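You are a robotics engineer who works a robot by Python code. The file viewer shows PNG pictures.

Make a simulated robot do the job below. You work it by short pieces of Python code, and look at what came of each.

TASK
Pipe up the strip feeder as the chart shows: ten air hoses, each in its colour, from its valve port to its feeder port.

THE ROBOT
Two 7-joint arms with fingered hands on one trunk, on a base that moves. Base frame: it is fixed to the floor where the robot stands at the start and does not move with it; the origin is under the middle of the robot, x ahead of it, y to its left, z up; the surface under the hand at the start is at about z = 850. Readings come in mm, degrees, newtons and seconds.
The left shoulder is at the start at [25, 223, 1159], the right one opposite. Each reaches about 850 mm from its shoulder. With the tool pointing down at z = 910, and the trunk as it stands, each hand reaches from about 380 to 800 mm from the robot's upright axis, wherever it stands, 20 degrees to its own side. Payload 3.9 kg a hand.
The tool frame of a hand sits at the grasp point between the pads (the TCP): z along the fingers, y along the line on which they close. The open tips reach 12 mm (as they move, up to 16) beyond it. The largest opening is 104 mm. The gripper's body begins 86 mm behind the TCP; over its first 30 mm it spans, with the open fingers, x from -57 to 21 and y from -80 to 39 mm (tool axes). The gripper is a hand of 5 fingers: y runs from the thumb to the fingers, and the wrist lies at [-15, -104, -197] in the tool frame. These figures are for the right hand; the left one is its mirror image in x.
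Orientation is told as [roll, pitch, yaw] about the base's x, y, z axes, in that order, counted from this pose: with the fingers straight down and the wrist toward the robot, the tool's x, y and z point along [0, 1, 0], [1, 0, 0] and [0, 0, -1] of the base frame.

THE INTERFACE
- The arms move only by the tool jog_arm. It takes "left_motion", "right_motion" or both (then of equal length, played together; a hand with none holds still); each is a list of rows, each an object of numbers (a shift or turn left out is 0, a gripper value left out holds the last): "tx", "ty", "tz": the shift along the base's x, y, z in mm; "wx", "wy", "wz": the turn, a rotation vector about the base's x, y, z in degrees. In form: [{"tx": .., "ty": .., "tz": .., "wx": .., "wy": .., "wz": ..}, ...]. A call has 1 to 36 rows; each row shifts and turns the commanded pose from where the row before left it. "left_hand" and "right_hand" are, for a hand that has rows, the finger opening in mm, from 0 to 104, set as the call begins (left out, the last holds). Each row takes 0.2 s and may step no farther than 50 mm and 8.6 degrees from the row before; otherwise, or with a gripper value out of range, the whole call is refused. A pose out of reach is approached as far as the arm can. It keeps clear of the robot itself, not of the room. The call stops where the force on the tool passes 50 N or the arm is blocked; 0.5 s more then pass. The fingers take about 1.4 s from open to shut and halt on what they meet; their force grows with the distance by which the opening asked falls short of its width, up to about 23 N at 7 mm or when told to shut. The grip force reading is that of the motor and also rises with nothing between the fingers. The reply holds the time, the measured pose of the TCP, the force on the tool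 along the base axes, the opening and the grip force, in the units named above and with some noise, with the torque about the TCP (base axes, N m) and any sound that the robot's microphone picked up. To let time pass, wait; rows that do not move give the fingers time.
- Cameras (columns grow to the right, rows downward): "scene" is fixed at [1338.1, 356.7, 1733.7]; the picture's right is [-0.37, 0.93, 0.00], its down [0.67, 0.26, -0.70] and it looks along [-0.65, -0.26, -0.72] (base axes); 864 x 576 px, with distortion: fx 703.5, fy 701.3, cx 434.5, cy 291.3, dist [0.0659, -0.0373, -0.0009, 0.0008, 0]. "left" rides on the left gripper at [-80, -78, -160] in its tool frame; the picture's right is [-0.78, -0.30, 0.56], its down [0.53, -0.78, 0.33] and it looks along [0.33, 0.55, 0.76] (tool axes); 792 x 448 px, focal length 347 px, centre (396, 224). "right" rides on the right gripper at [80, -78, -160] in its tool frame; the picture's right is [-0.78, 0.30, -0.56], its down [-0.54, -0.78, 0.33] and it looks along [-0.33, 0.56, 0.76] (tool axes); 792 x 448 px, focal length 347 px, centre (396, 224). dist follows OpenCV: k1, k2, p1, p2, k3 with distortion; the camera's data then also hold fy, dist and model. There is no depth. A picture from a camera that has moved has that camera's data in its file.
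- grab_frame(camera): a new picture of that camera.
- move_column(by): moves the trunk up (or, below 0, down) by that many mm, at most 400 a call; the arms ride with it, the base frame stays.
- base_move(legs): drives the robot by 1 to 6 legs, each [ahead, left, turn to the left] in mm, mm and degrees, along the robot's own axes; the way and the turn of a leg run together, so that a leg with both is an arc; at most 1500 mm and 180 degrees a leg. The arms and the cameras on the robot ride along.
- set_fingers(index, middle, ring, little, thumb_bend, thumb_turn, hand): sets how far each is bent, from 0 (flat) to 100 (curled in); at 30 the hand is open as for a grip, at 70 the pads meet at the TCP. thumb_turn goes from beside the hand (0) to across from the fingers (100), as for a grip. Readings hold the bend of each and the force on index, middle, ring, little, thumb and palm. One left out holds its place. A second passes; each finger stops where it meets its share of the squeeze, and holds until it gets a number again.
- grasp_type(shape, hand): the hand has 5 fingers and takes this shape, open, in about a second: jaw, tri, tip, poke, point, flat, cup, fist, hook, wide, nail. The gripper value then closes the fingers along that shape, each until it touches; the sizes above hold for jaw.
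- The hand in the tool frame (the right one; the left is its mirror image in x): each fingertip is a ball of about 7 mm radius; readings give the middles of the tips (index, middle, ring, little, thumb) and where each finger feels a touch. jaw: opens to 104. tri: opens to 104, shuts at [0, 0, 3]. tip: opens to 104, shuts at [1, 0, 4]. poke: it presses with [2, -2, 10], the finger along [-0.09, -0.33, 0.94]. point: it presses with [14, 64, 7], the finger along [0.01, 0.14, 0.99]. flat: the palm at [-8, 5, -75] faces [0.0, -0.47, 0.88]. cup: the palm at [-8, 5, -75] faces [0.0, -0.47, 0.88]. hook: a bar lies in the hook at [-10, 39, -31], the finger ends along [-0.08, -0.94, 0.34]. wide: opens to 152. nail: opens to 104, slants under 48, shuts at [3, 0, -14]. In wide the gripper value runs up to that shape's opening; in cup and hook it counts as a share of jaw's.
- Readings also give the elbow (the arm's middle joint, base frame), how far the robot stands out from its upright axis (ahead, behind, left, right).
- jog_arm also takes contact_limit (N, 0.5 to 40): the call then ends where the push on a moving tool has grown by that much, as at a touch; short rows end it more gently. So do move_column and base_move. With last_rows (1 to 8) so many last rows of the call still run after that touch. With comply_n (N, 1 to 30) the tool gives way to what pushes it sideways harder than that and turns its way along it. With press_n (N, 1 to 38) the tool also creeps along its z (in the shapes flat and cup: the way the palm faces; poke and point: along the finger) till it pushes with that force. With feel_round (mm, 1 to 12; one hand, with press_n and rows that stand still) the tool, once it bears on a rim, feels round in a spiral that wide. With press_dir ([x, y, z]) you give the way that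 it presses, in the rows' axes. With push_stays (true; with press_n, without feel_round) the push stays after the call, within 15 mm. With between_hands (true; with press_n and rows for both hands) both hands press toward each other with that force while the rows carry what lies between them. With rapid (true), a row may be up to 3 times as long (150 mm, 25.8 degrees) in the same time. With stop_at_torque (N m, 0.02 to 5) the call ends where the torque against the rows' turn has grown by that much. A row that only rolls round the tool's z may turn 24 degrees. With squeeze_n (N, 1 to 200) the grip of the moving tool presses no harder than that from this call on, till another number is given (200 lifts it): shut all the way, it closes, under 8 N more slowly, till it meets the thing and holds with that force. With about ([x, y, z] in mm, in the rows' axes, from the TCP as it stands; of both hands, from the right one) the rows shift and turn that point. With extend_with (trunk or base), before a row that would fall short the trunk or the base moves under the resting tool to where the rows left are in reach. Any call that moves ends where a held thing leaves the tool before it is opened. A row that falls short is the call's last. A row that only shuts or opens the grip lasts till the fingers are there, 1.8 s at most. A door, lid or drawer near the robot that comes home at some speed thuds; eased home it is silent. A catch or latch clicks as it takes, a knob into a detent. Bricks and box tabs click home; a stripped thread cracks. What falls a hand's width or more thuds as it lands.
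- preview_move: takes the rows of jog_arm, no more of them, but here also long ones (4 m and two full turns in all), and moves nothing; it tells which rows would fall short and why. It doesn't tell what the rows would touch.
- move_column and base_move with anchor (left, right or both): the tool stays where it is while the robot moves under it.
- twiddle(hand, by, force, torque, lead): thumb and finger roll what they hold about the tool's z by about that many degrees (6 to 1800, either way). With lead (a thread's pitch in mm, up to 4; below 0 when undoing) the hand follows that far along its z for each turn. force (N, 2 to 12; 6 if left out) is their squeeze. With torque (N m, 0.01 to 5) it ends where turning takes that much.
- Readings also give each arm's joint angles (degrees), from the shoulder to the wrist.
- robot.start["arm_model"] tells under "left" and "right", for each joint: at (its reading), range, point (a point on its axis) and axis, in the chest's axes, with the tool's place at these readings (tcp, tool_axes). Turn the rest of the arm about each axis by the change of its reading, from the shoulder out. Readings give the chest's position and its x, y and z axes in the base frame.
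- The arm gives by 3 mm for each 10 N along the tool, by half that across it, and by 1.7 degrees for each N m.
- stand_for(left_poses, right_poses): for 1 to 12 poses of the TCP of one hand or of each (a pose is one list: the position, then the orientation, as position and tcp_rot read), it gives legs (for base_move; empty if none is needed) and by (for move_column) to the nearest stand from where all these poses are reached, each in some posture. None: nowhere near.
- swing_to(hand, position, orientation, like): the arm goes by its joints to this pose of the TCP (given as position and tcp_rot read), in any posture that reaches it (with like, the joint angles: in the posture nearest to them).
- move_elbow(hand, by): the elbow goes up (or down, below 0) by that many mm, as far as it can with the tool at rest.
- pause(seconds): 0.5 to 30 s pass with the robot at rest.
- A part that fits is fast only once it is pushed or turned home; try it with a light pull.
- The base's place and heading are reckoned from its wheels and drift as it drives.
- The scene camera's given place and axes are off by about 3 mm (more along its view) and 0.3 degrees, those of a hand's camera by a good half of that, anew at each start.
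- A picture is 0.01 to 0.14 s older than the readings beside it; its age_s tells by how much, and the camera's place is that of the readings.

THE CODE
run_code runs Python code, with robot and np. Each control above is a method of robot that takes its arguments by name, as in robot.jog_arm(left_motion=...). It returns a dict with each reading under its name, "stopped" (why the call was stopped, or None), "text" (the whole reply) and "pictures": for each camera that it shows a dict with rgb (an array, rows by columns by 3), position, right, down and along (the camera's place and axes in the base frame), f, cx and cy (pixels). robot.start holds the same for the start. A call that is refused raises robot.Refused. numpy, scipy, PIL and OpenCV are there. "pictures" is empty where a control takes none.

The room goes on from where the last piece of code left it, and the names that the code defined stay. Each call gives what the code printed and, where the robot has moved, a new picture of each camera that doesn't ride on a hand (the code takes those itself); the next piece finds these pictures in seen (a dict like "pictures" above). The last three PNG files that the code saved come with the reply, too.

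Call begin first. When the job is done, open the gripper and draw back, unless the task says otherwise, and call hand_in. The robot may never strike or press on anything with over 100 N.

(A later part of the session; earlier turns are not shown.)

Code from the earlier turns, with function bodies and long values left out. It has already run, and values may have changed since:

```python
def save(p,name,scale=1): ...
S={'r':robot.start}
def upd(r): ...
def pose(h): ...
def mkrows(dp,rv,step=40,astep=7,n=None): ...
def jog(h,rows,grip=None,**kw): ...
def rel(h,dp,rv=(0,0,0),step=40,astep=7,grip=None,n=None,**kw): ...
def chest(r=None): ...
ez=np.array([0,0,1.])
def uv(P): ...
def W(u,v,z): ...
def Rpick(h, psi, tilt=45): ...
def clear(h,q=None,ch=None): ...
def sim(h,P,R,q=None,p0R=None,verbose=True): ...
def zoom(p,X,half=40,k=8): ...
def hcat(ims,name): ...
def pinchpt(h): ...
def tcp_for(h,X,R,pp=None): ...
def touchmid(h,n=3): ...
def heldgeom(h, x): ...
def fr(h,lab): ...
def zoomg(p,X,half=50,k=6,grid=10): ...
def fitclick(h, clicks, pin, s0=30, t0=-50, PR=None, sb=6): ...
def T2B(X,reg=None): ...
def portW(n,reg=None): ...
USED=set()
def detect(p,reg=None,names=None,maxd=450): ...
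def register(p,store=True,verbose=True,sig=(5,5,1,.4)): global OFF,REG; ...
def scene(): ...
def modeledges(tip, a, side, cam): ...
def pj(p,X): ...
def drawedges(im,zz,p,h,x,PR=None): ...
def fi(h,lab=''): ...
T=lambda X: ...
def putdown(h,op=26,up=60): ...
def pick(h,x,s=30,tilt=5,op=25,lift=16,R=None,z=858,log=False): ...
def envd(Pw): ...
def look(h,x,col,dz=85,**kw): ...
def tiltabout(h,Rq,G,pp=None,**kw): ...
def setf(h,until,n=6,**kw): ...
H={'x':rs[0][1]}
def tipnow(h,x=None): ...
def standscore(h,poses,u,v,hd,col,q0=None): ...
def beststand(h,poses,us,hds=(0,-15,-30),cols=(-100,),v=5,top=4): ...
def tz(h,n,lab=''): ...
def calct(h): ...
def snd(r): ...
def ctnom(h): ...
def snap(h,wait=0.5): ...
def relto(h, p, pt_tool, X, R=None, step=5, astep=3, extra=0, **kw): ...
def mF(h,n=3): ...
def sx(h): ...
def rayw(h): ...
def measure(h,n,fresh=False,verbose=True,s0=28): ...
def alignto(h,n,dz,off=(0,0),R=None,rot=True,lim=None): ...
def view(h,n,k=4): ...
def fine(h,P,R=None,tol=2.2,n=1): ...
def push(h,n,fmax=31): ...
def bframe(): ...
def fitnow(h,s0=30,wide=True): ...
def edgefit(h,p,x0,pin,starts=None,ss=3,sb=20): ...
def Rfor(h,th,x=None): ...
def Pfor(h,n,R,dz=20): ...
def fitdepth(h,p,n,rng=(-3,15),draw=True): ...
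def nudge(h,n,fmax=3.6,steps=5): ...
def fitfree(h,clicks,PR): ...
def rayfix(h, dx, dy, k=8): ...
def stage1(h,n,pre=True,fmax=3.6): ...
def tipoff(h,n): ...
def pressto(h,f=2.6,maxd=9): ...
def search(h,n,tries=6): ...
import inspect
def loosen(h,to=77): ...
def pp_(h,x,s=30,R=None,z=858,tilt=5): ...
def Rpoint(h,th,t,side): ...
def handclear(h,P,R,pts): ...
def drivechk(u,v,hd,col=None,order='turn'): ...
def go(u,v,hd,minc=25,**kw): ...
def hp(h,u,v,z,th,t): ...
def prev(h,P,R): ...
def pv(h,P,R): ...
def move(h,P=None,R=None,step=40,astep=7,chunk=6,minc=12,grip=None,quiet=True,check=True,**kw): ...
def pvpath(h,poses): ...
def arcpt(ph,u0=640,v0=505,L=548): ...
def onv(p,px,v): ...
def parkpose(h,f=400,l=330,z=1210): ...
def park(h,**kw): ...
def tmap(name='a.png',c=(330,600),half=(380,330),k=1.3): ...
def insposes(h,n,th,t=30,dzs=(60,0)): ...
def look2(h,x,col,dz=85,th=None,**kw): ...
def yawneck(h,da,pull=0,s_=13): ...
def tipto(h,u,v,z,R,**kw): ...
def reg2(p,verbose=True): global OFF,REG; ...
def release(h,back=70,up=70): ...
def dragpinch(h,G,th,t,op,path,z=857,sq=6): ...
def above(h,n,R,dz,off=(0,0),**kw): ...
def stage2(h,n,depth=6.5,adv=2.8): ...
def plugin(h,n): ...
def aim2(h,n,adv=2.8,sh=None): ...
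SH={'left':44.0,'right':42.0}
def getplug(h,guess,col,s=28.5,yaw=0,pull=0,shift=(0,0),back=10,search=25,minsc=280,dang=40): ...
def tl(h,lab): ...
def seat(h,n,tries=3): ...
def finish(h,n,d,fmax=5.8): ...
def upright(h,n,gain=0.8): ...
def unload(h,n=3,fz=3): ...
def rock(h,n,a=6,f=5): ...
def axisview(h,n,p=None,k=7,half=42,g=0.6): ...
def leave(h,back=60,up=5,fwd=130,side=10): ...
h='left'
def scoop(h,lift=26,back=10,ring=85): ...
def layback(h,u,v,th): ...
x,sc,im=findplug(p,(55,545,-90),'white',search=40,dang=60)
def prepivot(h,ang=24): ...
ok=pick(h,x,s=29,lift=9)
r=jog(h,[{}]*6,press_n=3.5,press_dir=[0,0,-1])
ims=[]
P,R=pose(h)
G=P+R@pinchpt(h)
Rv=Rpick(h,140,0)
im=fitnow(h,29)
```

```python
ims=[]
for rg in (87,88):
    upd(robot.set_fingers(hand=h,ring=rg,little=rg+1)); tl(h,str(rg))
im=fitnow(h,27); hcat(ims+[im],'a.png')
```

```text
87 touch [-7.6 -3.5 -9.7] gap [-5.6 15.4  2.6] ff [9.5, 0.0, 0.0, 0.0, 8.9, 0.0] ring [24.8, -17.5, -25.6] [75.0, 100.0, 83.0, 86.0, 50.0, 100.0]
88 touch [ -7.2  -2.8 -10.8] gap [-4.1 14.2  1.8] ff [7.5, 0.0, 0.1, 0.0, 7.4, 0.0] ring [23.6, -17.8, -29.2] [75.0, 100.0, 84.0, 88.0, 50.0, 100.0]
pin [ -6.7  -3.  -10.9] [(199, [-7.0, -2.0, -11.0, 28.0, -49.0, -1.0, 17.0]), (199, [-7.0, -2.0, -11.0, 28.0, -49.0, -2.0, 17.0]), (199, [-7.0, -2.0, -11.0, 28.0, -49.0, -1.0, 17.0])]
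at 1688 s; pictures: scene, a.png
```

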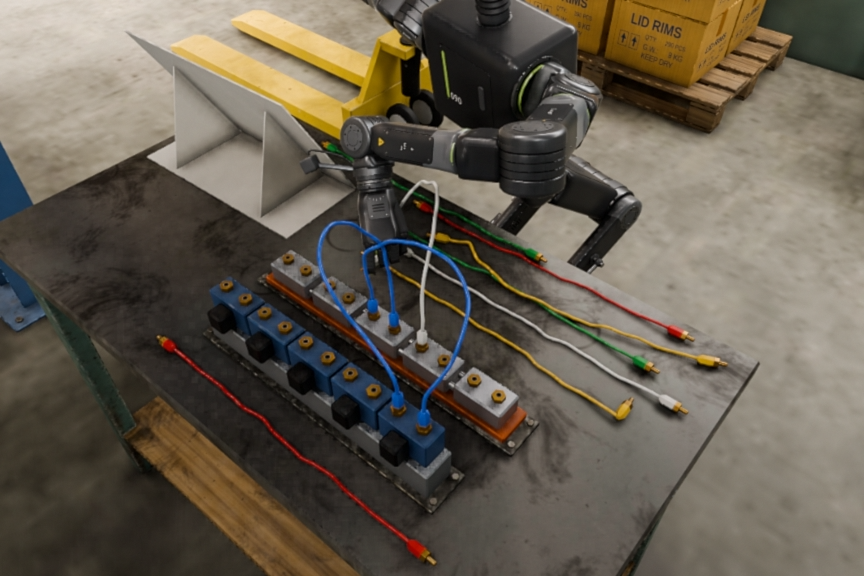

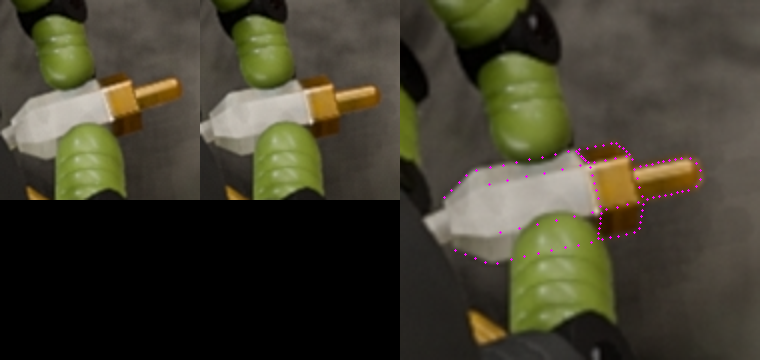

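```python
ims=[]
upd(robot.set_fingers(hand=h,ring=90,little=91)); upd(robot.set_fingers(hand=h,ring=90,little=91)); jog(h,[{}]*4,squeeze_n=13); tl(h,'90')
im=fitnow(h,28); im.save('a.png')
for th in (35,45,55,65):
    R=Rfor(h,th); q_,e,w=sim(h,Pfor(h,'10',R,0),R,verbose=False); ch=chest(); print(th,round(e),np.round(q_),clear(h,q_))
```

```text
90 touch [-6.3 -3.1 -9.9] gap [-4.6 15.1  1.6] ff [8.0, 0.0, 0.0, 0.1, 7.9, 0.0] ring [23.9, -17.3, -41.8] [75.0, 100.0, 89.0, 91.0, 50.0, 100.0]
pin [ -6.2  -2.8 -10. ] [(203, [-6.0, -2.0, -10.0, 27.0, -42.0, -2.0, 21.0]), (203, [-6.0, -2.0, -10.0, 27.0, -42.0, -2.0, 21.0]), (203, [-7.0, -2.0, -10.0, 27.0, -42.0, -3.0, 21.0])]
35 0 [112.  29. -93.  73.  57. -58.   0.] (76, 'palm', 'valves')
45 0 [113.  25. -95.  70.  53. -65.  10.] (55, 'cam', 'chart')
55 0 [114.  20. -99.  66.  52. -71.  18.] (41, 'cam', 'chart')
65 0 [ 115.   15. -102.   59.   53.  -77.   25.] (43, 'cam', 'chart')
at 1692 s; pictures: scene, a.png
```

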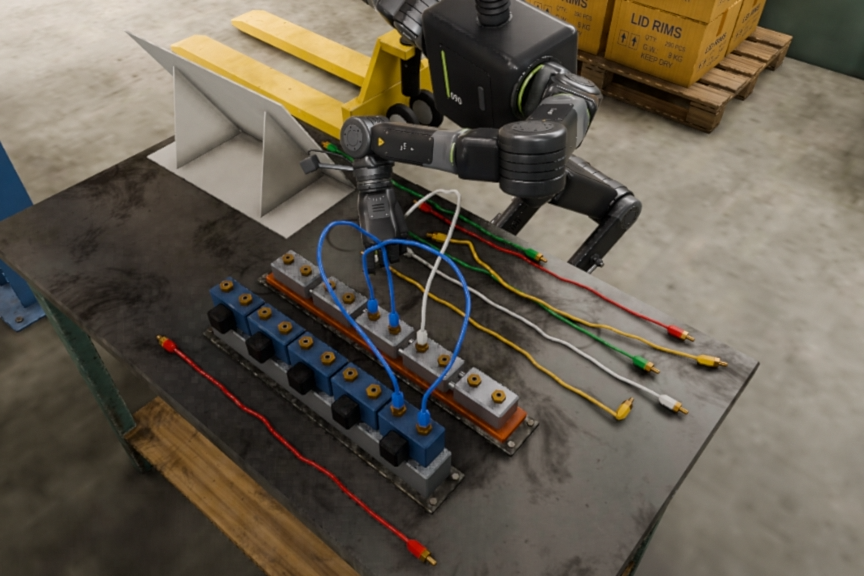

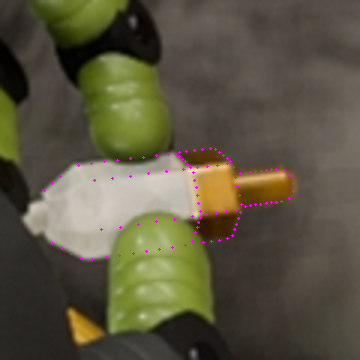

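```python
def tipto(h,u,v,z,R,simc=15,**kw):
    P=W(u,v,z)-R@heldgeom(h,H['x'])[0]; q_,e,w=sim(h,P,R,verbose=False)
    if w[0]<simc: raise RuntimeError('sim clearance %s'%(w,))
    return move(h,P,R,**kw)
def approach(h,n,R,s0=28,dz=32):
    above(h,n,R,dz,step=10,check=False,contact_limit=4)
    p=snap(h); reg2(p,verbose=False); e,au,sc=measure(h,n,True,s0=s0); fi(h)
    if sc>135 and np.linalg.norm(e[:2])<22: alignto(h,n,14,lim=3); measure(h,n)
    hcat(view(h,n),'a.png'); save(H['p'],'b.png'); return sc
R=Rfor(h,50); pu=uv(portW('10'))
tipto(h,120,530,990,Rpick(h,80,10),step=15,astep=5); tipto(h,100,620,1040,Rpick(h,50,30),step=15,astep=5); tipto(h,pu[0]+10,pu[1]-30,1025,R,step=12,astep=4); fi(h)
sc=approach(h,'10',R,27)
```

```text
[75.0, 100.0, 89.0, 91.0, 50.0, 100.0] idx [ -8.8   9.4 -12.7] mid [  8.8  -1.8 -58.6] th [ -4.6 -14.7 -13.2] ff [6.4, 0.0, 0.1, 0.0, 7.0, 0.0] [[-5.8, 3.8, -6.7], None, None, None, [-2.9, -9.5, -10.1]] None
reg [-19.4  -5.3  -1.5  -1.8] ['8', '9', '10'] med res 0.10
pin [-4.5 -2.6 -8.7] held [ -4.8  -1.7  -8.8  27.2 -35.2  -3.2  16.9] score 194 tip-port [ 5.2  4.8 35.3] lean [5.5 3.7]
 [75.0, 100.0, 89.0, 91.0, 50.0, 100.0] idx [ -8.8   9.4 -12.7] mid [  8.8  -1.8 -58.6] th [ -4.6 -14.7 -13.2] ff [6.4, 0.0, 0.0, 0.1, 6.9, 0.0] [[-6.4, 4.2, -6.8], None, None, None, [-2.6, -9.0, -9.6]] None
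reg [-19.1  -4.7  -0.2  -1.8] ['8', '9', '10'] med res 0.04
pin [-4.5 -2.6 -8.7] held [ -4.9  -1.8  -8.9  27.1 -34.9  -2.9  17.2] score 188 tip-port [ 0.2  0.2 13.6] lean [0.1 0.6]
at 1709 s; pictures: scene, a.png, b.png
```

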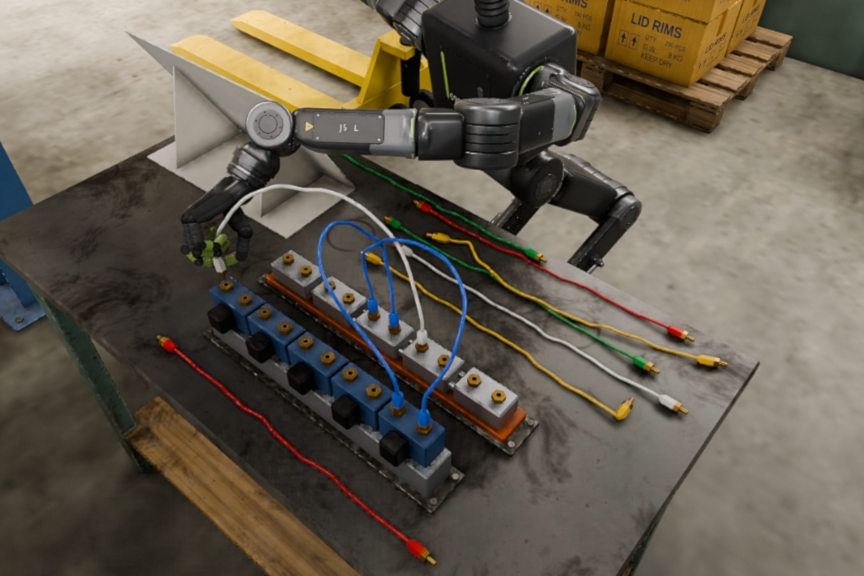

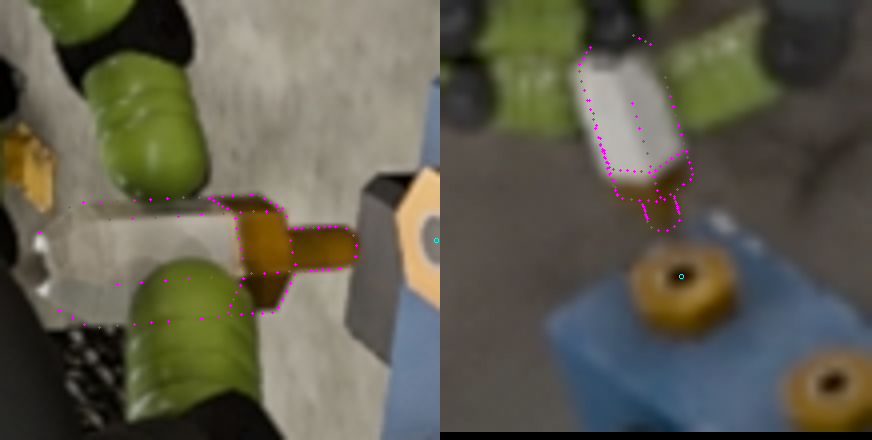

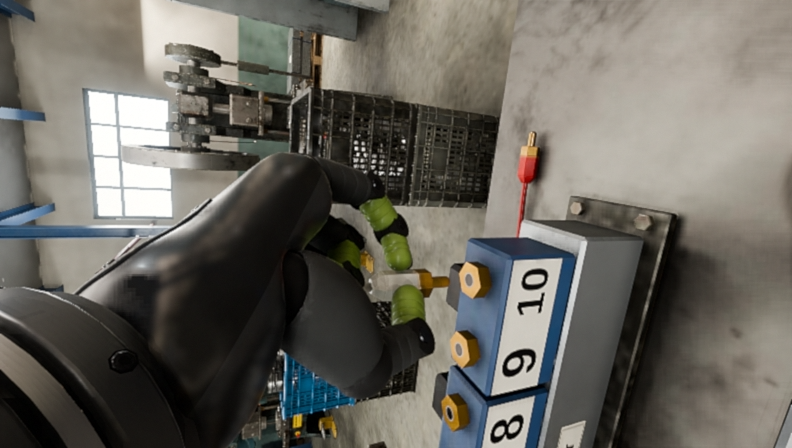

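```python
def plugin(h,n):
    d=stage1(h,n,pre=False)
    if d<2.2:
        measure(h,n,verbose=False); d,im=search(h,n,tries=3)
        if d<2.2: im.save('a.png'); print('missed'); return False
    return finish(h,n,d)
ok=plugin(h,'10'); print(ok,USED)
```

```text
reg [-18.5  -5.5  -1.2  -1.7] ['8', '9', '10'] med res 0.12
pin [-4.5 -2.6 -8.7] held [ -4.8  -1.8  -8.9  27.3 -34.7  -2.5  17.2] score 188 tip-port [ 0.1 -0.5  4. ] lean [0.  0.1]
10 depth 2.9 lean 1.0 score 150
  nudge [ 0.1 -0.9  3.7] 7.5 7.5
10 depth 3.3 lean 0.1 score 149
  nudge [-0.1 -0.9  4.8] 7.9 7.6
  nudge [-1.2  0.1  4.9] 7.2 8.5
  nudge [-0.3  0.8  6. ] 7.0 8.8
10 depth 6.2 lean 1.4 score 147
loosened [75.0, 100.0, 80.0, 81.0, 50.0, 100.0] [24.8, -10.2, -20.3] [8.0, 0.1, 0.1, 0.1, 7.9, 0.1]
10 depth 6.1 lean -2.9 score 156
pinch error [ 0.1  1.9 -2.8]
closed 16.0 [10.0, 0.0, 0.0, 0.1, 12.2, 0.0]
STOPPED: stopped in row 3 (left hand): the held thing left the tool; the commanded pose is now the measured one
push 8/2 12/1 16/1 19/0 20/1 22/2 3/5 dz -16.3 False
10 depth 6.9 lean -1.8 score 151
10 depth 7.0 lean -1.9 score 151
pinch error [ -1.4  -5.4 -14.7]
10 depth 6.8 lean -1.7 score 152
pinch error [ -1.3  -5.3 -15. ]
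closed 17.6 [10.6, 0.0, 0.0, 0.0, 14.7, 0.0]
STOPPED: stopped in row 4 (left hand): the held thing left the tool; the commanded pose is now the measured one
push 3/5 dz -1.0 False
10 depth 7.2 lean 2.3 score 168
10 depth 7.1 lean 2.4 score 169
pinch error [ -2.3  -8.5 -16. ]
10 depth 7.1 lean 2.1 score 165
pinch error [ -2.3  -8.5 -16. ]
closed 10.4 [0.1, 0.0, 0.0, 0.0, 0.0, 0.0]
no hold
10 depth 6.9 lean 1.7 score 164
False {'1', 'E', 'D', 'F', '2'}
at 1758 s; pictures: scene, a.png
```

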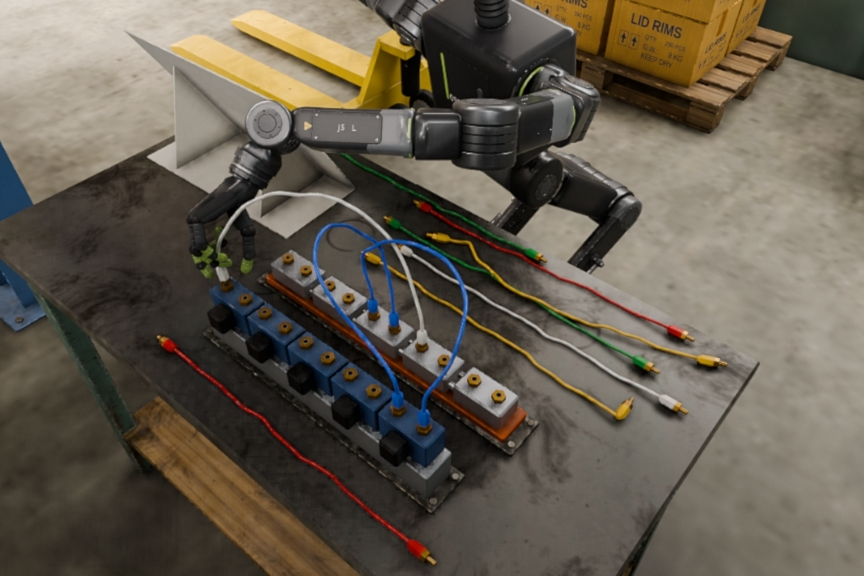

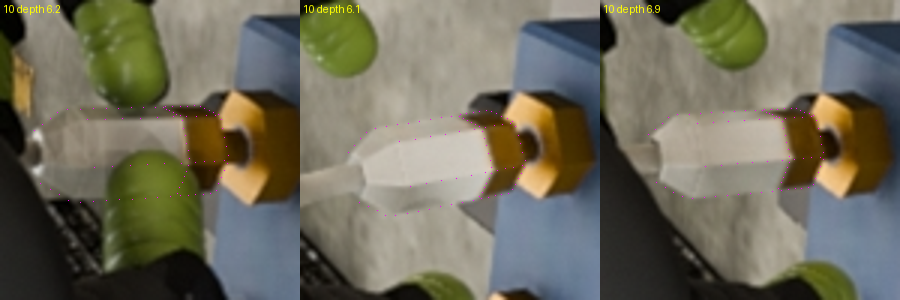

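```python
def aim2(h,n,adv=2.8,sh=None):
    sh=SH[h] if sh is None else sh
    p=snap(h); register(p,verbose=False); d,im=fitdepth(h,p,n); P,R=p['tool']
    e=uv(P+R@np.array([-5.2*sx(h),0,3.-adv])-portW(n))-[0,0,sh-d]; print('pinch error',e)
    if 0.8<np.linalg.norm(e)<28: jog(h,(mkrows((0,0,-e[2]),(0,0,0),4)+mkrows(-W(e[0],e[1],0),(0,0,0),3) if e[2]<-4 else mkrows(-W(*e),(0,0,0),3))+[{}])
    return d,im
aim2(h,'10',4,42.5); d,im=aim2(h,'10',4,42.5)
q=scene(); i2=zoom(q,portW('10')+[0,0,30],30,6)[0]
r=upd(robot.set_fingers(hand=h,index=76,thumb_bend=76)); fi(h); print(mF(h)); q=scene(); i3=zoom(q,portW('10')+[0,0,30],30,6)[0]
hcat([im,i2,i3,axisview(h,'10',k=4)],'a.png')
```

```text
10 depth 7.1 lean 2.0 score 165
pinch error [ -3.   -9.3 -13.3]
10 depth 6.5 lean 0.5 score 162
pinch error [ 0.1 -1.1 -0.5]
 [68.0, 100.0, 77.0, 77.0, 72.0, 100.0] idx [-7.  13.1  1.9] mid [  8.7  -2.3 -58.9] th [-2.  -0.7  1. ] ff [9.3, 0.0, 0.0, 0.1, 13.2, 0.0] [[-9.2, 8.8, 3.2], None, None, None, [-5.4, 1.6, 0.6]] None
[1.  6.7 5.3]
at 1765 s; pictures: scene, a.png
```

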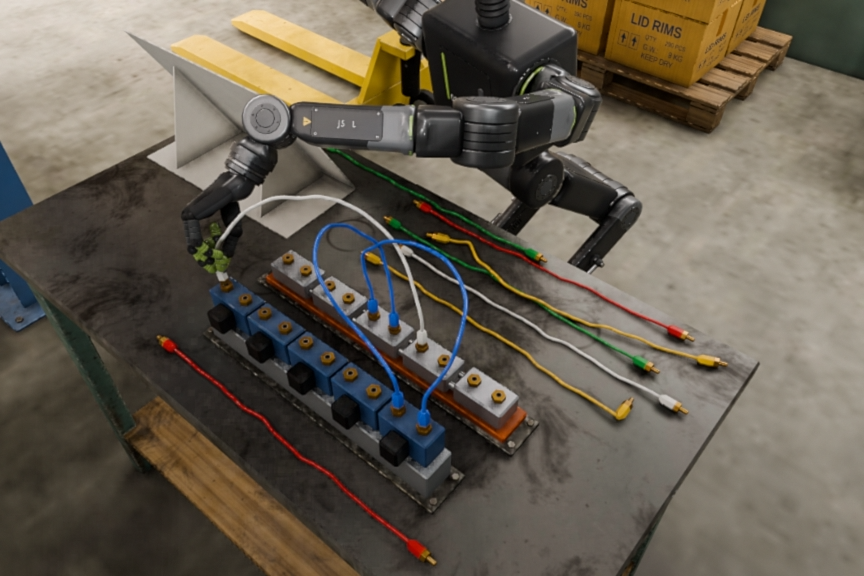

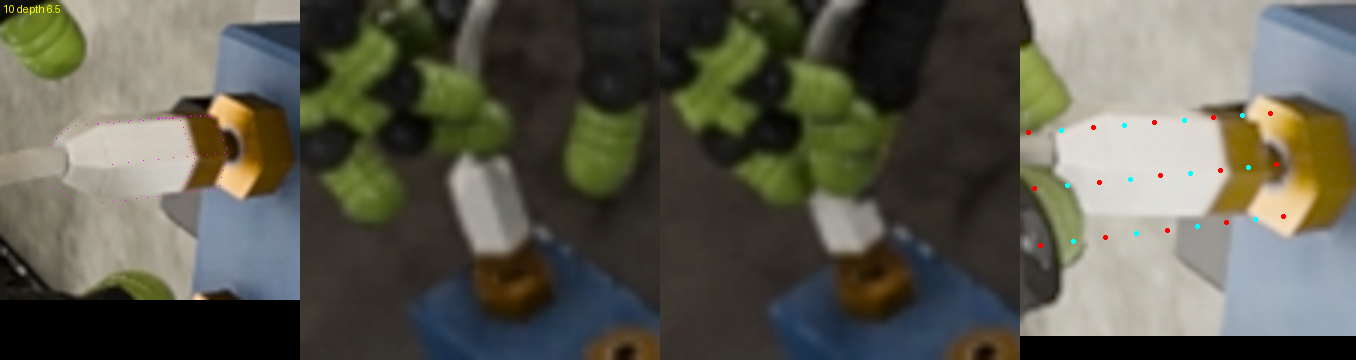

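```python
YO=3.2
def aim2(h,n,adv=2.8,sh=None):
    sh=SH[h] if sh is None else sh
    p=snap(h); register(p,verbose=False); d,im=fitdepth(h,p,n); P,R=p['tool']
    e=uv(P+R@np.array([-5.2*sx(h),YO,3.-adv])-portW(n))-[0,0,sh-d]; print('pinch error',e)
    if 0.8<np.linalg.norm(e)<28: jog(h,(mkrows((0,0,-e[2]),(0,0,0),4)+mkrows(-W(e[0],e[1],0),(0,0,0),3) if e[2]<-4 else mkrows(-W(*e),(0,0,0),3))+[{}])
    return d,im
upd(robot.set_fingers(hand=h,index=57,thumb_bend=54,thumb_turn=98))
aim2(h,'10',3.5,41.5); aim2(h,'10',3.5,41.5)
ok=push(h,'10'); p=snap(h); register(p,verbose=False); d,im=fitdepth(h,p,'10'); im.save('a.png')
```

```text
10 depth 6.3 lean 1.6 score 155
pinch error [-1.7  2.8  0.7]
10 depth 6.1 lean 0.5 score 160
pinch error [ 0.3  0.1 -0.5]
closed 22.3 [9.9, 0.0, 0.1, 0.0, 13.6, 0.1]
['heard: snap']
push 9/2 13/1 16/2 18/2 17/2 dz -5.4 True
register: only ['8']
10 depth 13.2 lean 1.2 score 162
at 1781 s; pictures: scene, a.png
```

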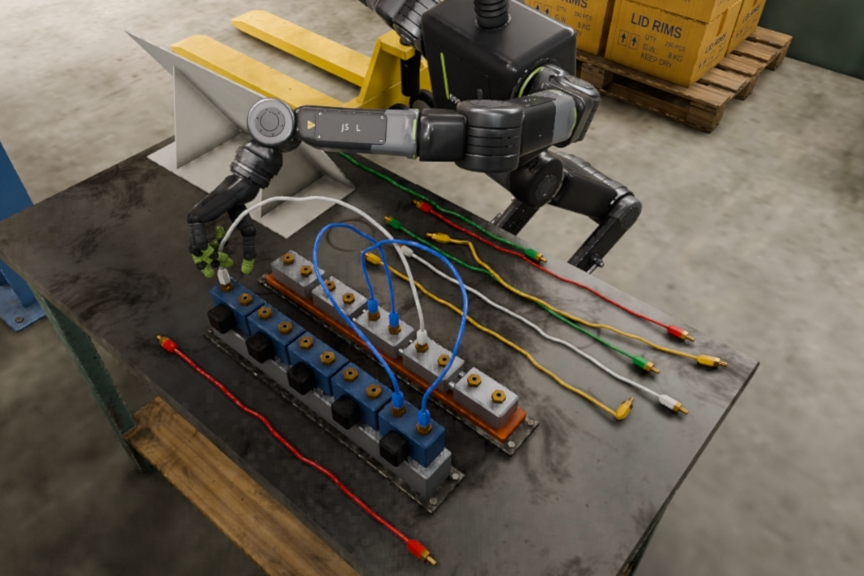

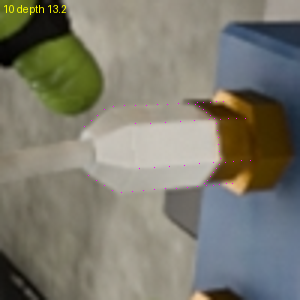

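```python
SH={'left':42.3,'right':42.8}
src=inspect.getsource(stage2).replace("np.array([-5.2*sx(h),0,3.-adv])","np.array([-5.2*sx(h),YO,3.-adv])").replace("adv=2.8","adv=3.3"); exec(src)
release(h,back=35,up=110); print(clear(h))
upd(robot.grasp_type(shape='nail',hand=h)); jog(h,[{}]*2,grip=25,squeeze_n=200)
P,R=pose(h); move(h,P+W(60,-150,70),Rpick(h,50,15)); park(h); q=tmap(c=(300,560),half=(380,280),k=1.4)
```

```text
(110, 'cam', 'chart')
at 1797 s; pictures: scene, a.png
```

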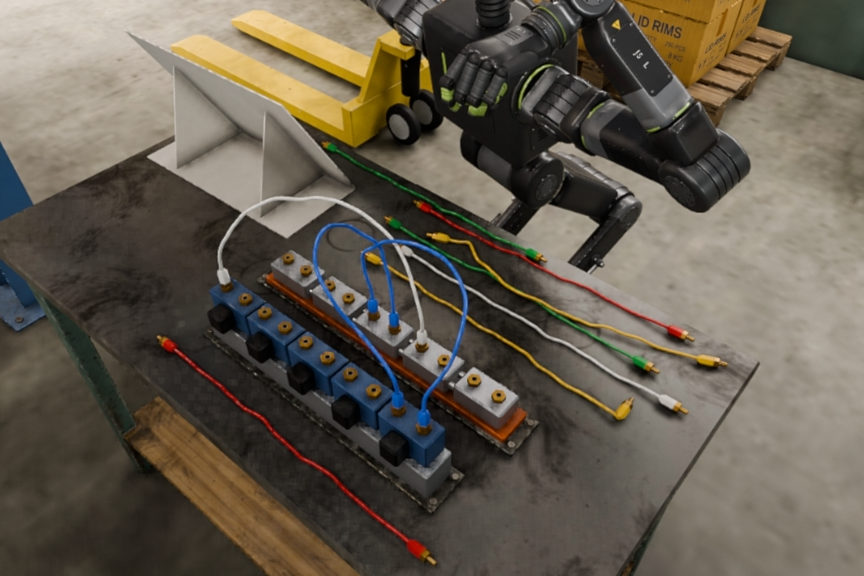

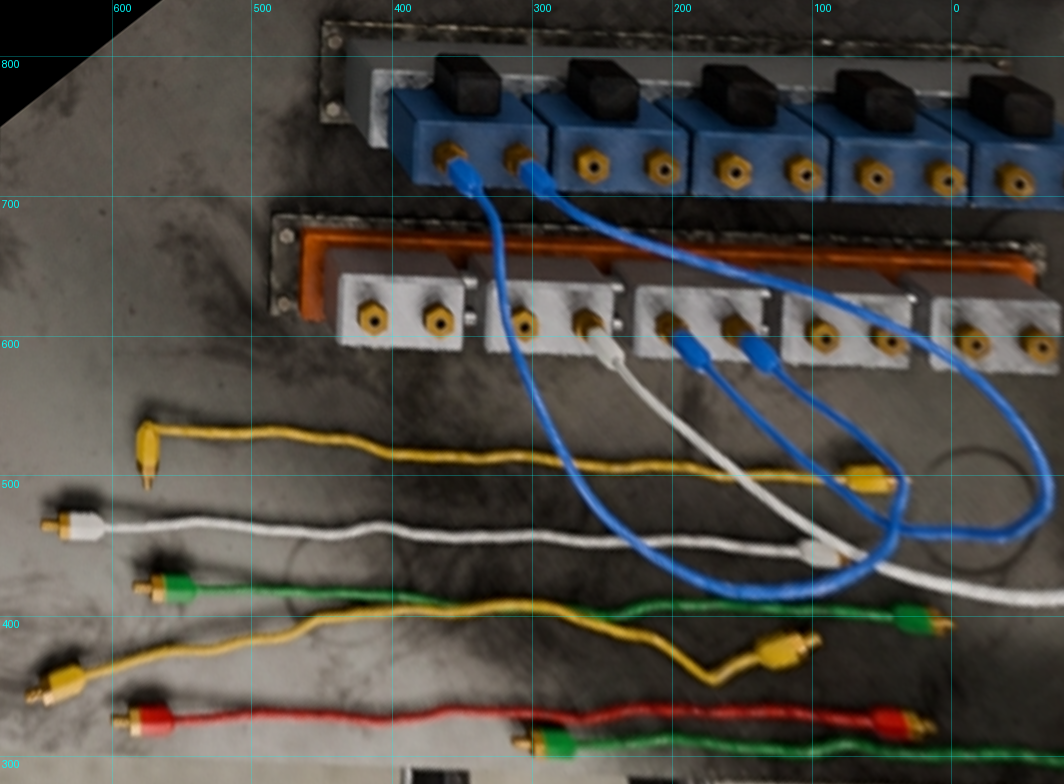

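```python
def scoop(h,lift=26,back=5,ring=89):
    jog(h,[{}]*2,grip=0,squeeze_n=20); P,R=pose(h); y=R[:,1].copy(); y[2]=0; y/=np.linalg.norm(y); Rv=np.array([np.cross(y,-ez),y,-ez]).T
    move(h,P+[0,0,lift]+Rv[:,0]*sx(h)*back,Rv,step=10)
    setf(h,lambda f:f[2][1]>14,ring=50,little=50)
    setf(h,lambda f:f[2][2]>-5,n=3,ring=63,little=63)
    setf(h,lambda f:f[2][1]<-4,n=3,ring=77,little=77)
    jog(h,[{}]*4,squeeze_n=12)
    for rg in (81,85): upd(robot.set_fingers(hand=h,ring=rg,little=rg+1))
    setf(h,lambda f:f[2][2]<-34,n=4,ring=ring,little=ring+1); jog(h,[{}]*2,squeeze_n=14); r=S['r']; print('scooped',r[h+'_finger forces'],r.get(h+'_touch'))
    return r[h+'_finger forces'][4]>3
wrap=lambda a:(a+180)%360-180
def getplug(h,guess,col,s=28.5,hoseaz=None,lean=26,pull=8,shift=(0,0),search=25,minsc=280,dang=40,x=None):
    if S['r'][h+'_shape']!='nail': upd(robot.grasp_type(shape='nail',hand=h))
    jog(h,[{}]*2,grip=25,squeeze_n=200); ims=[]
    if x is None:
        x,sc,im=look2(h,guess,col,search=search,dang=dang); print('plug',x,round(sc)); ims=[im]
        if sc<minsc: im.save('a.png'); save(S['lastp'],'b.png'); return False
    H['xp']=x
    if not pick(h,x,s=s,lift=11): save(snap(h),'b.png'); return False
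    if np.any(shift): rel(h,W(shift[0],shift[1],0),step=8)
    yaw=(0 if hoseaz is None else wrap(hoseaz-(x[2]+180)))+sx(h)*lean; yawneck(h,yaw,pull)
    ok=scoop(h); ims.append(fitnow(h,s)); hcat(ims,'a.png'); return ok and S['r'][h+'_finger forces'][4]>3
h='right'
poses=[hp(h,620,465,945,-90,0),hp(h,620,465,858,-90,5),hp(h,620,465,890,-118,0)]+insposes(h,'C',-70,42)
b=beststand(h,poses,(400,500,600),hds=(0,15,30),v=0,top=3)
go(b[1],0,b[2])
move(h,*hp(h,600,440,1080,-88,0))
ok=getplug(h,(650,465,90),'white'); print(ok)
```

```text
(np.float64(22.9), 500, 15, -100, array([ 124.,   47., -114.,  105., -130.,   84., -139.]))
(np.float64(17.9), 600, 0, -100, array([ 122.,   38., -115.,   94., -128.,   69., -148.]))
(np.float64(16.7), 400, 30, -100, array([ 126.,   54., -115.,  111., -129.,   96., -131.]))
drive clearance (73, 'right', 'tcp', 'chart') (86, 'left', 'tcp', 'press')
base u,v [496.8  -0.2] head -3.5
plug [645.9 461.4  88.5] 667
  idx [  3.9   9.4 -12.2] mid [ -8.5  -2.7 -58.2] thumb [  2.9 -13.2 -15.1] touch [[2.9, 6.4, -12.2], None, None, None, [2.3, -7.7, -10.8]] ff [20.3, 0.0, 0.0, 0.0, 22.2, 0.1] w 6.3 F [-0.3, 0.4, 0.8] pos [616.  461.4 854.2]
scooped [13.7, 0.0, 0.0, 0.0, 9.2, 0.0] [[6.6, 6.6, -7.1], None, None, None, [5.3, -8.7, -10.7]]
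pin [ 5.6 -1.4 -9. ] [(202, [5.0, -3.0, -8.0, 27.0, -53.0, 15.0, 6.0]), (202, [5.0, -3.0, -8.0, 27.0, -53.0, 15.0, 66.0]), (202, [5.0, -3.0, -8.0, 27.0, -53.0, 15.0, 66.0])]
True
at 1836 s; pictures: scene, a.png
```

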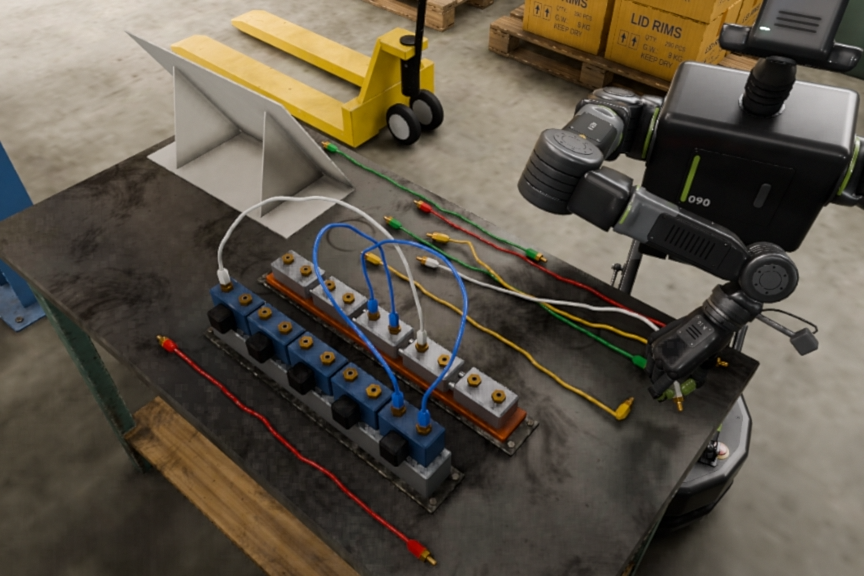

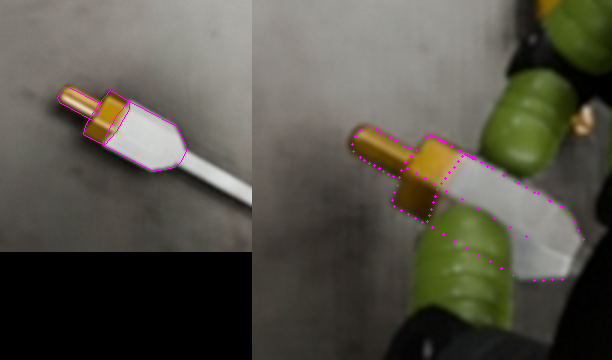

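```python
ims=[]; tl(h,'now')
setf(h,lambda f:f[2][1]>-1,n=4,ring=70,little=78); tl(h,'70')
for rg in (80,86,89): upd(robot.set_fingers(hand=h,ring=rg,little=rg+1)); tl(h,str(rg))
im=fitnow(h,27); hcat(ims+[im],'a.png')
```

```text
now touch [ 5.3 -2.  -9. ] gap [ 0.5 14.6  3.3] ff [13.6, 0.0, 0.0, 0.0, 9.3, 0.0] ring [-24.2, -16.0, -25.1] [74.0, 100.0, 83.0, 90.0, 50.0, 100.0]
70 touch [ 4.8 -0.1 -8.5] gap [-0.3 13.7 -1.2] ff [4.7, 0.0, 0.1, 0.1, 5.2, 0.1] ring [-26.8, 2.5, -4.6] [74.0, 100.0, 73.0, 82.0, 50.0, 100.0]
80 touch [ 5.7  0.4 -8.1] gap [ 1.7 13.9  2.1] ff [7.1, 0.0, 0.0, 0.0, 8.0, 0.0] ring [-25.2, -7.5, -12.2] [74.0, 100.0, 77.0, 81.0, 50.0, 100.0]
86 touch [ 5.8 -0.4 -8.1] gap [ 0.3 14.8  2.8] ff [9.4, 0.1, 0.0, 0.0, 9.4, 0.0] ring [-25.2, -11.4, -16.5] [74.0, 100.0, 79.0, 85.0, 50.0, 100.0]
89 touch [ 6.  -0.4 -8.7] gap [-0.8 14.9  2.9] ff [10.7, 0.1, 0.0, 0.0, 10.1, 0.1] ring [-24.7, -14.7, -21.0] [74.0, 100.0, 81.0, 88.0, 50.0, 100.0]
pin [ 5.9 -0.5 -8.3] [(207, [6.0, -1.0, -8.0, 27.0, -57.0, 12.0, 4.0]), (207, [6.0, -1.0, -8.0, 27.0, -57.0, 12.0, 65.0]), (206, [6.0, -1.0, -8.0, 27.0, -57.0, 12.0, 65.0])]
at 1845 s; pictures: scene, a.png
```

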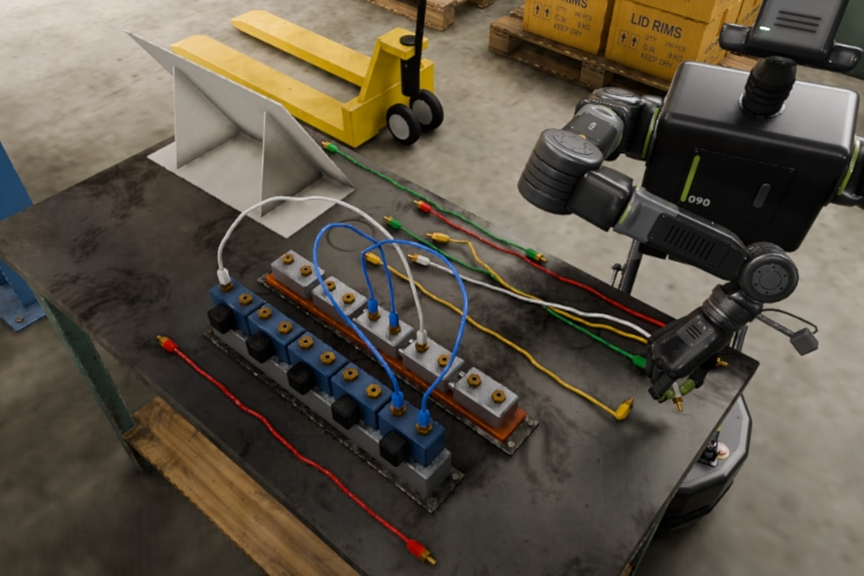

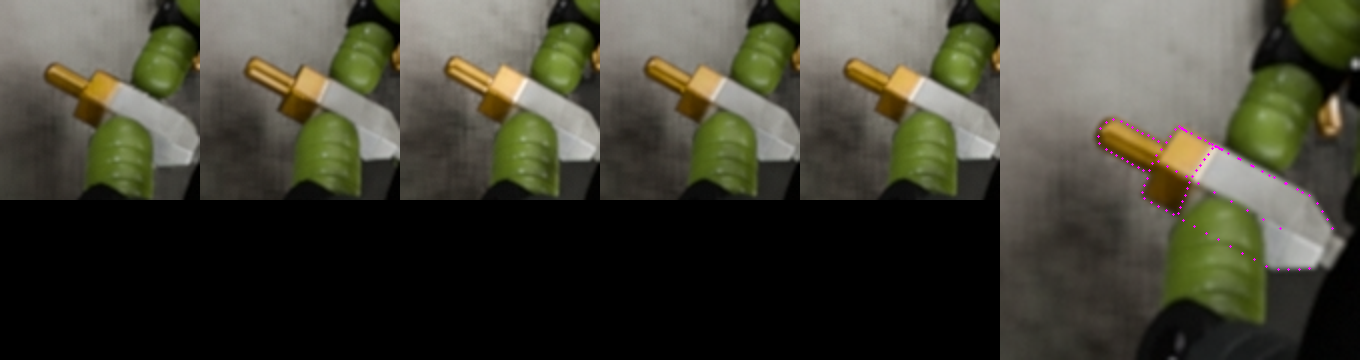

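```python
ims=[]
for rg in (90,90,92): upd(robot.set_fingers(hand=h,ring=rg,little=rg+1)); tl(h,str(rg))
im=fitnow(h,27); hcat(ims+[im],'a.png')
```

```text
90 touch [ 6.2 -0.7 -7.9] gap [ 0.  14.9  2.8] ff [12.3, 0.1, 0.0, 0.0, 9.9, 0.0] ring [-24.1, -17.0, -24.7] [74.0, 100.0, 83.0, 91.0, 50.0, 100.0]
90 touch [ 6.  -0.6 -8.8] gap [ 0.3 15.2  3.2] ff [13.6, 0.0, 0.0, 0.1, 9.5, 0.0] ring [-24.1, -17.5, -26.5] [74.0, 100.0, 83.0, 91.0, 50.0, 100.0]
92 touch [ 6.3 -0.7 -8.8] gap [-0.6 14.8  3.1] ff [15.0, 0.1, 0.0, 0.1, 9.7, 0.0] ring [-23.8, -18.2, -31.2] [74.0, 100.0, 85.0, 93.0, 50.0, 100.0]
pin [ 6.1 -0.7 -8.8] [(206, [6.0, -1.0, -9.0, 27.0, -51.0, 10.0, 5.0]), (206, [6.0, -1.0, -9.0, 27.0, -51.0, 10.0, 5.0]), (206, [6.0, -1.0, -9.0, 27.0, -51.0, 10.0, 5.0])]
at 1851 s; pictures: scene, a.png
```

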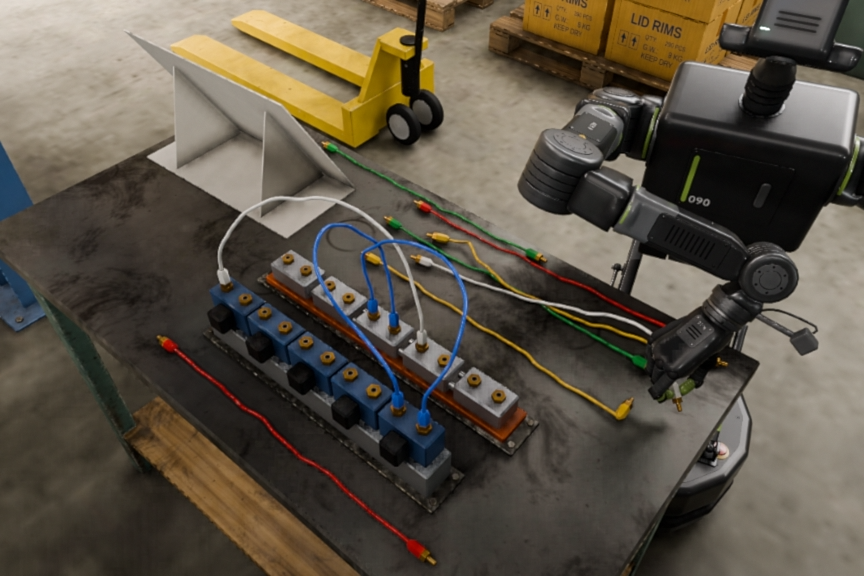

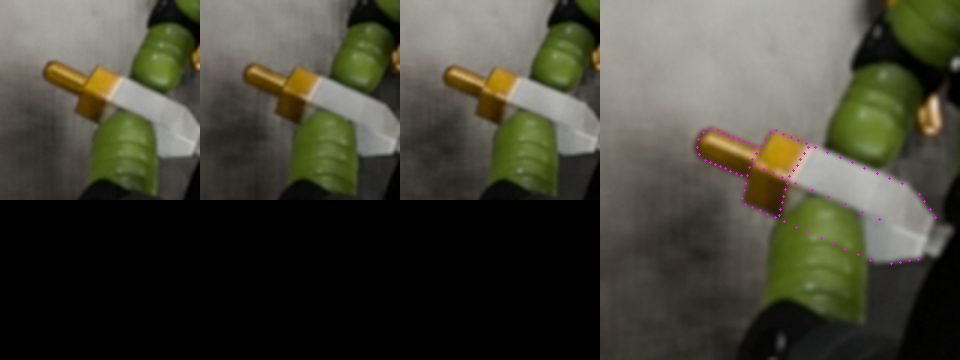

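```python
ims=[]
jog(h,[{}]*5,squeeze_n=8); tl(h,'sq8'); jog(h,[{}]*4,squeeze_n=13); tl(h,'sq13')
im=fitnow(h,27); hcat(ims+[im],'a.png')
```

```text
sq8 touch [ 5.   0.1 -8.5] gap [-0.2 15.4  3.6] ff [13.0, 0.0, 0.1, 0.0, 7.4, 0.0] ring [-23.8, -18.2, -31.2] [74.0, 100.0, 85.0, 93.0, 50.0, 100.0]
sq13 touch [ 1.4  0.1 -7.9] gap [-1.  14.9  3. ] ff [3.6, 0.0, 0.0, 0.0, 4.7, 0.0] ring [-24.5, -19.3, -37.5] [73.0, 100.0, 87.0, 93.0, 50.0, 100.0]
pin [ 1.1  0.1 -8.2] [(172, [1.0, -1.0, -8.0, 27.0, -25.0, 11.0, 29.0]), (171, [1.0, -0.0, -8.0, 27.0, -25.0, 11.0, 86.0]), (171, [1.0, -0.0, -8.0, 27.0, -25.0, 11.0, 86.0])]
at 1856 s; pictures: scene, a.png
```

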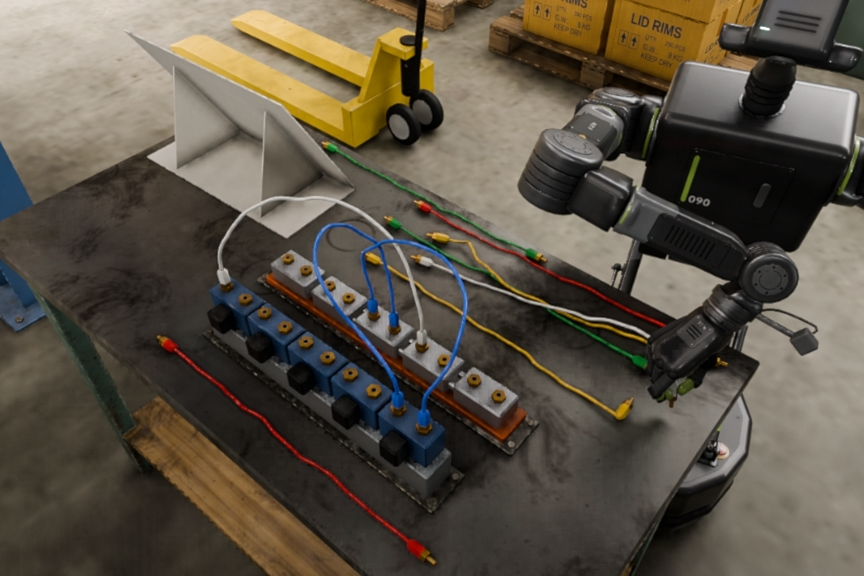

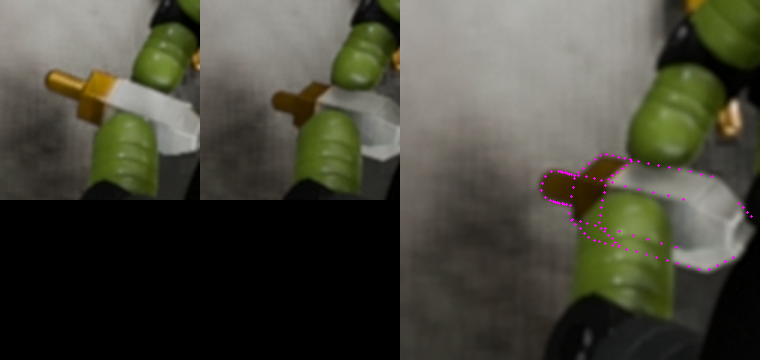

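```python
ims=[]; jog(h,[{}]*6,squeeze_n=16); tl(h,'sq16')
R=Rfor(h,-72)
tipto(h,560,480,980,Rpick(h,-90,15),step=20,astep=5); tl(h,'carry')
if S['r'][h+'_finger forces'][4]>3:
    tipto(h,420,530,1020,R,step=20,astep=4); above(h,'C',R,45,(10,-70),step=15,check=False); sc=approach(h,'C',R,27)
else: hcat(ims,'a.png')
```

```text
sq16 touch [ 0.1  0.9 -8.6] gap [-1.4 11.8  4.2] ff [0.5, 0.0, 0.1, 0.0, 0.7, 0.1] ring [-24.9, -17.9, -40.0] [74.0, 100.0, 89.0, 93.0, 50.0, 100.0]
STOPPED: stopped in row 2 (right hand): the held thing left the tool; the commanded pose is now the measured one
Traceback (most recent call last):
  File "code192", line 3, in <module>
    tipto(h,560,480,980,Rpick(h,-90,15),step=20,astep=5); tl(h,'carry')
    ~~~~~^^^^^^^^^^^^^^^^^^^^^^^^^^^^^^^^^^^^^^^^^^^^^^^
  File "code183", line 4, in tipto
    return move(h,P,R,**kw)
  File "code113", line 15, in move
    if r['stopped']: raise RuntimeError('stopped '+str(r['stopped']))
                     ^^^^^^^^^^^^^^^^^^^^^^^^^^^^^^^^^^^^^^^^^^^^^^^^
RuntimeError: stopped stopped in row 2 (right hand): the held thing left the tool; the commanded pose is now the measured one
at 1859 s; pictures: scene
```

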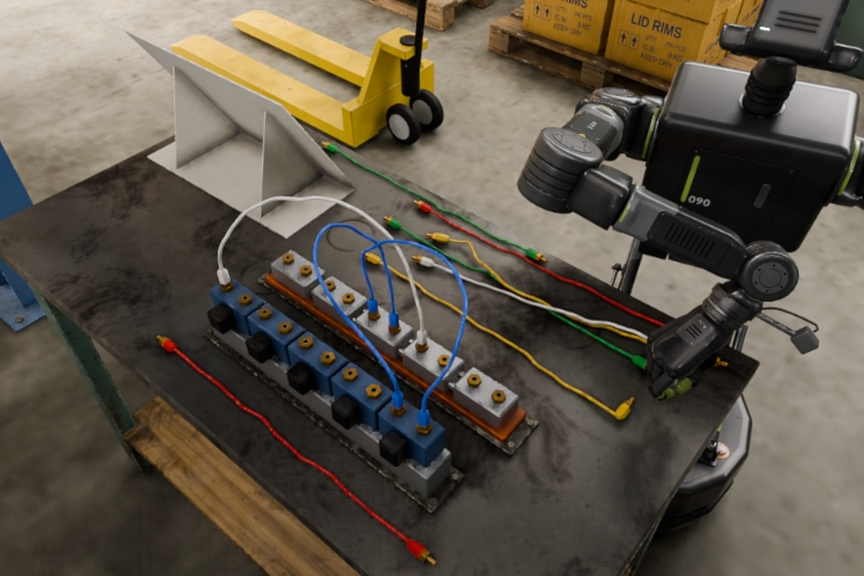

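```python
setf(h,lambda f:f[0][1]>18,n=3,index=55,thumb_bend=48,thumb_turn=96); fi(h)
P,R=pose(h); Rn=Rpick(h,-100,30); move(h,W(600,500,930),Rn,step=15,astep=5,check=False)
p=snap(h); q=scene(); i1,z1=zoomg(p,(400,280),60,4) if False else zoom(p,(400,280),60,4); i2,z2=zoom(q,pose(h)[0],35,7); print(z1,z2); hcat([i1,i2],'a.png')
```

```text
[56.0, 100.0, 90.0, 93.0, 52.0, 97.0] idx [ 5.9 26.3  3.2] mid [ -9.5  -2.  -59. ] th [  5.9 -37.2   3.2] ff [0.1, 0.1, 0.0, 0.0, 0.0, 0.0] None None
(340, 220, 4) (620, 343, 7)
at 1865 s; pictures: scene, a.png
```

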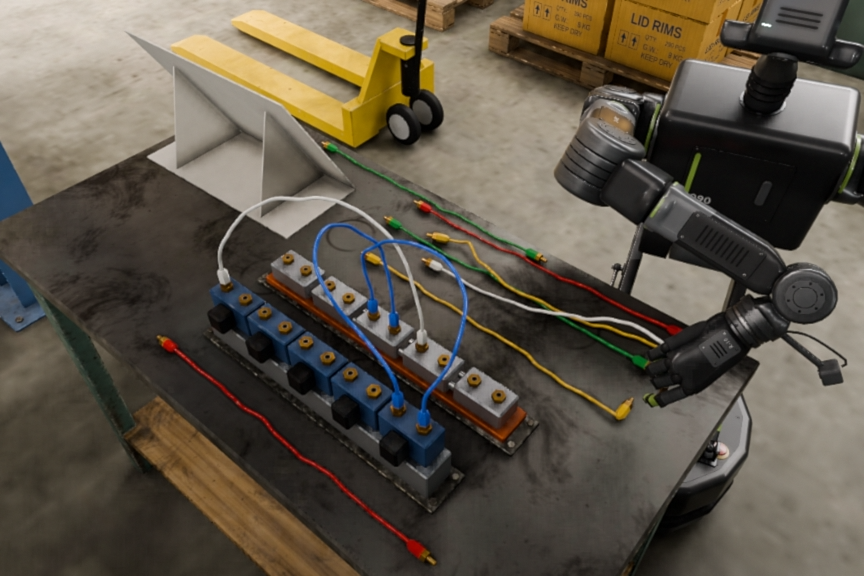

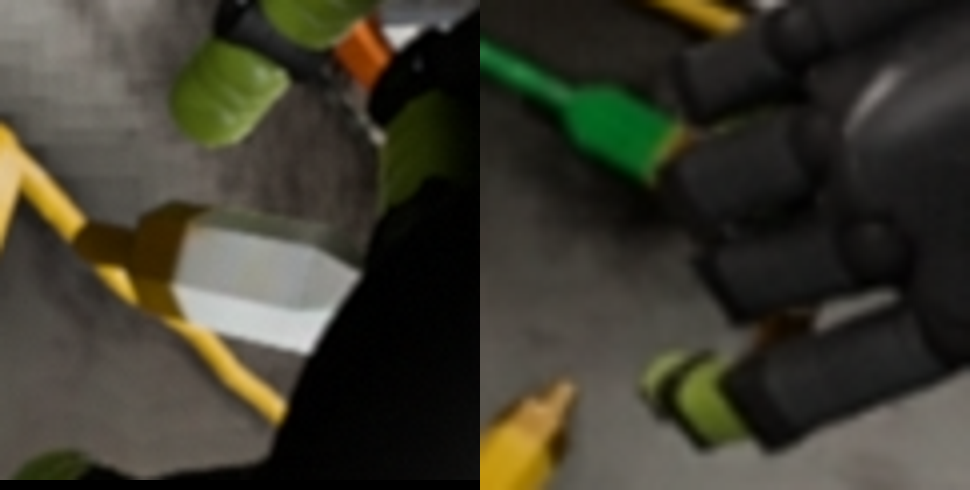

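```python
def fithang(h,p,px,deps=(170,178,186,194,202)):
    P,R=p['tool']; w=p['along']+p['right']*(px[0]-p['cx'])/p['f']+p['down']*(px[1]-p['cy'])/p['f']; out=[]
    for dep in deps:
        pin=R.T@(p['position']+w*dep-P); rs=edgefit(h,p,[0,0,0,28],pin,ss=6,sb=25,starts=[[*pin,28,t,5,20] for t in (-25,-45)]); out.append(rs[0]); print(dep,round(-rs[0][0],1),np.round(rs[0][1],1))
    return min(out,key=lambda r:r[0])[1]
xh=fithang(h,p,(397,289)); im,zz=zoom(p,(400,280),60,4); drawedges(im,zz,p,h,xh).save('a.png')
tip,a,_=heldgeom(h,xh); print('tip',tip,'s20',tip-20*a,'s30',tip-30*a)
```

```text
170 159.8 [  7.7  -9.  -19.9  31.2 -15.1  13.8  22.6]
178 178.7 [  3.7  -5.1 -13.4  25.6 -27.4   7.9  42.8]
186 177.6 [ -0.2  -2.8  -6.5  26.1 -32.3   8.9   5.1]
194 181.8 [ -3.4   0.5   0.1  26.6 -33.1   8.3   4.9]
202 184.0 [ -6.8   3.6   6.7  26.8 -35.6   7.9  54. ]
tip [ 8.6  7.3 28.3] s20 [-2.9  4.5 12.2] s30 [-8.7  3.2  4.1]
at 1865 s; pictures: a.png
```

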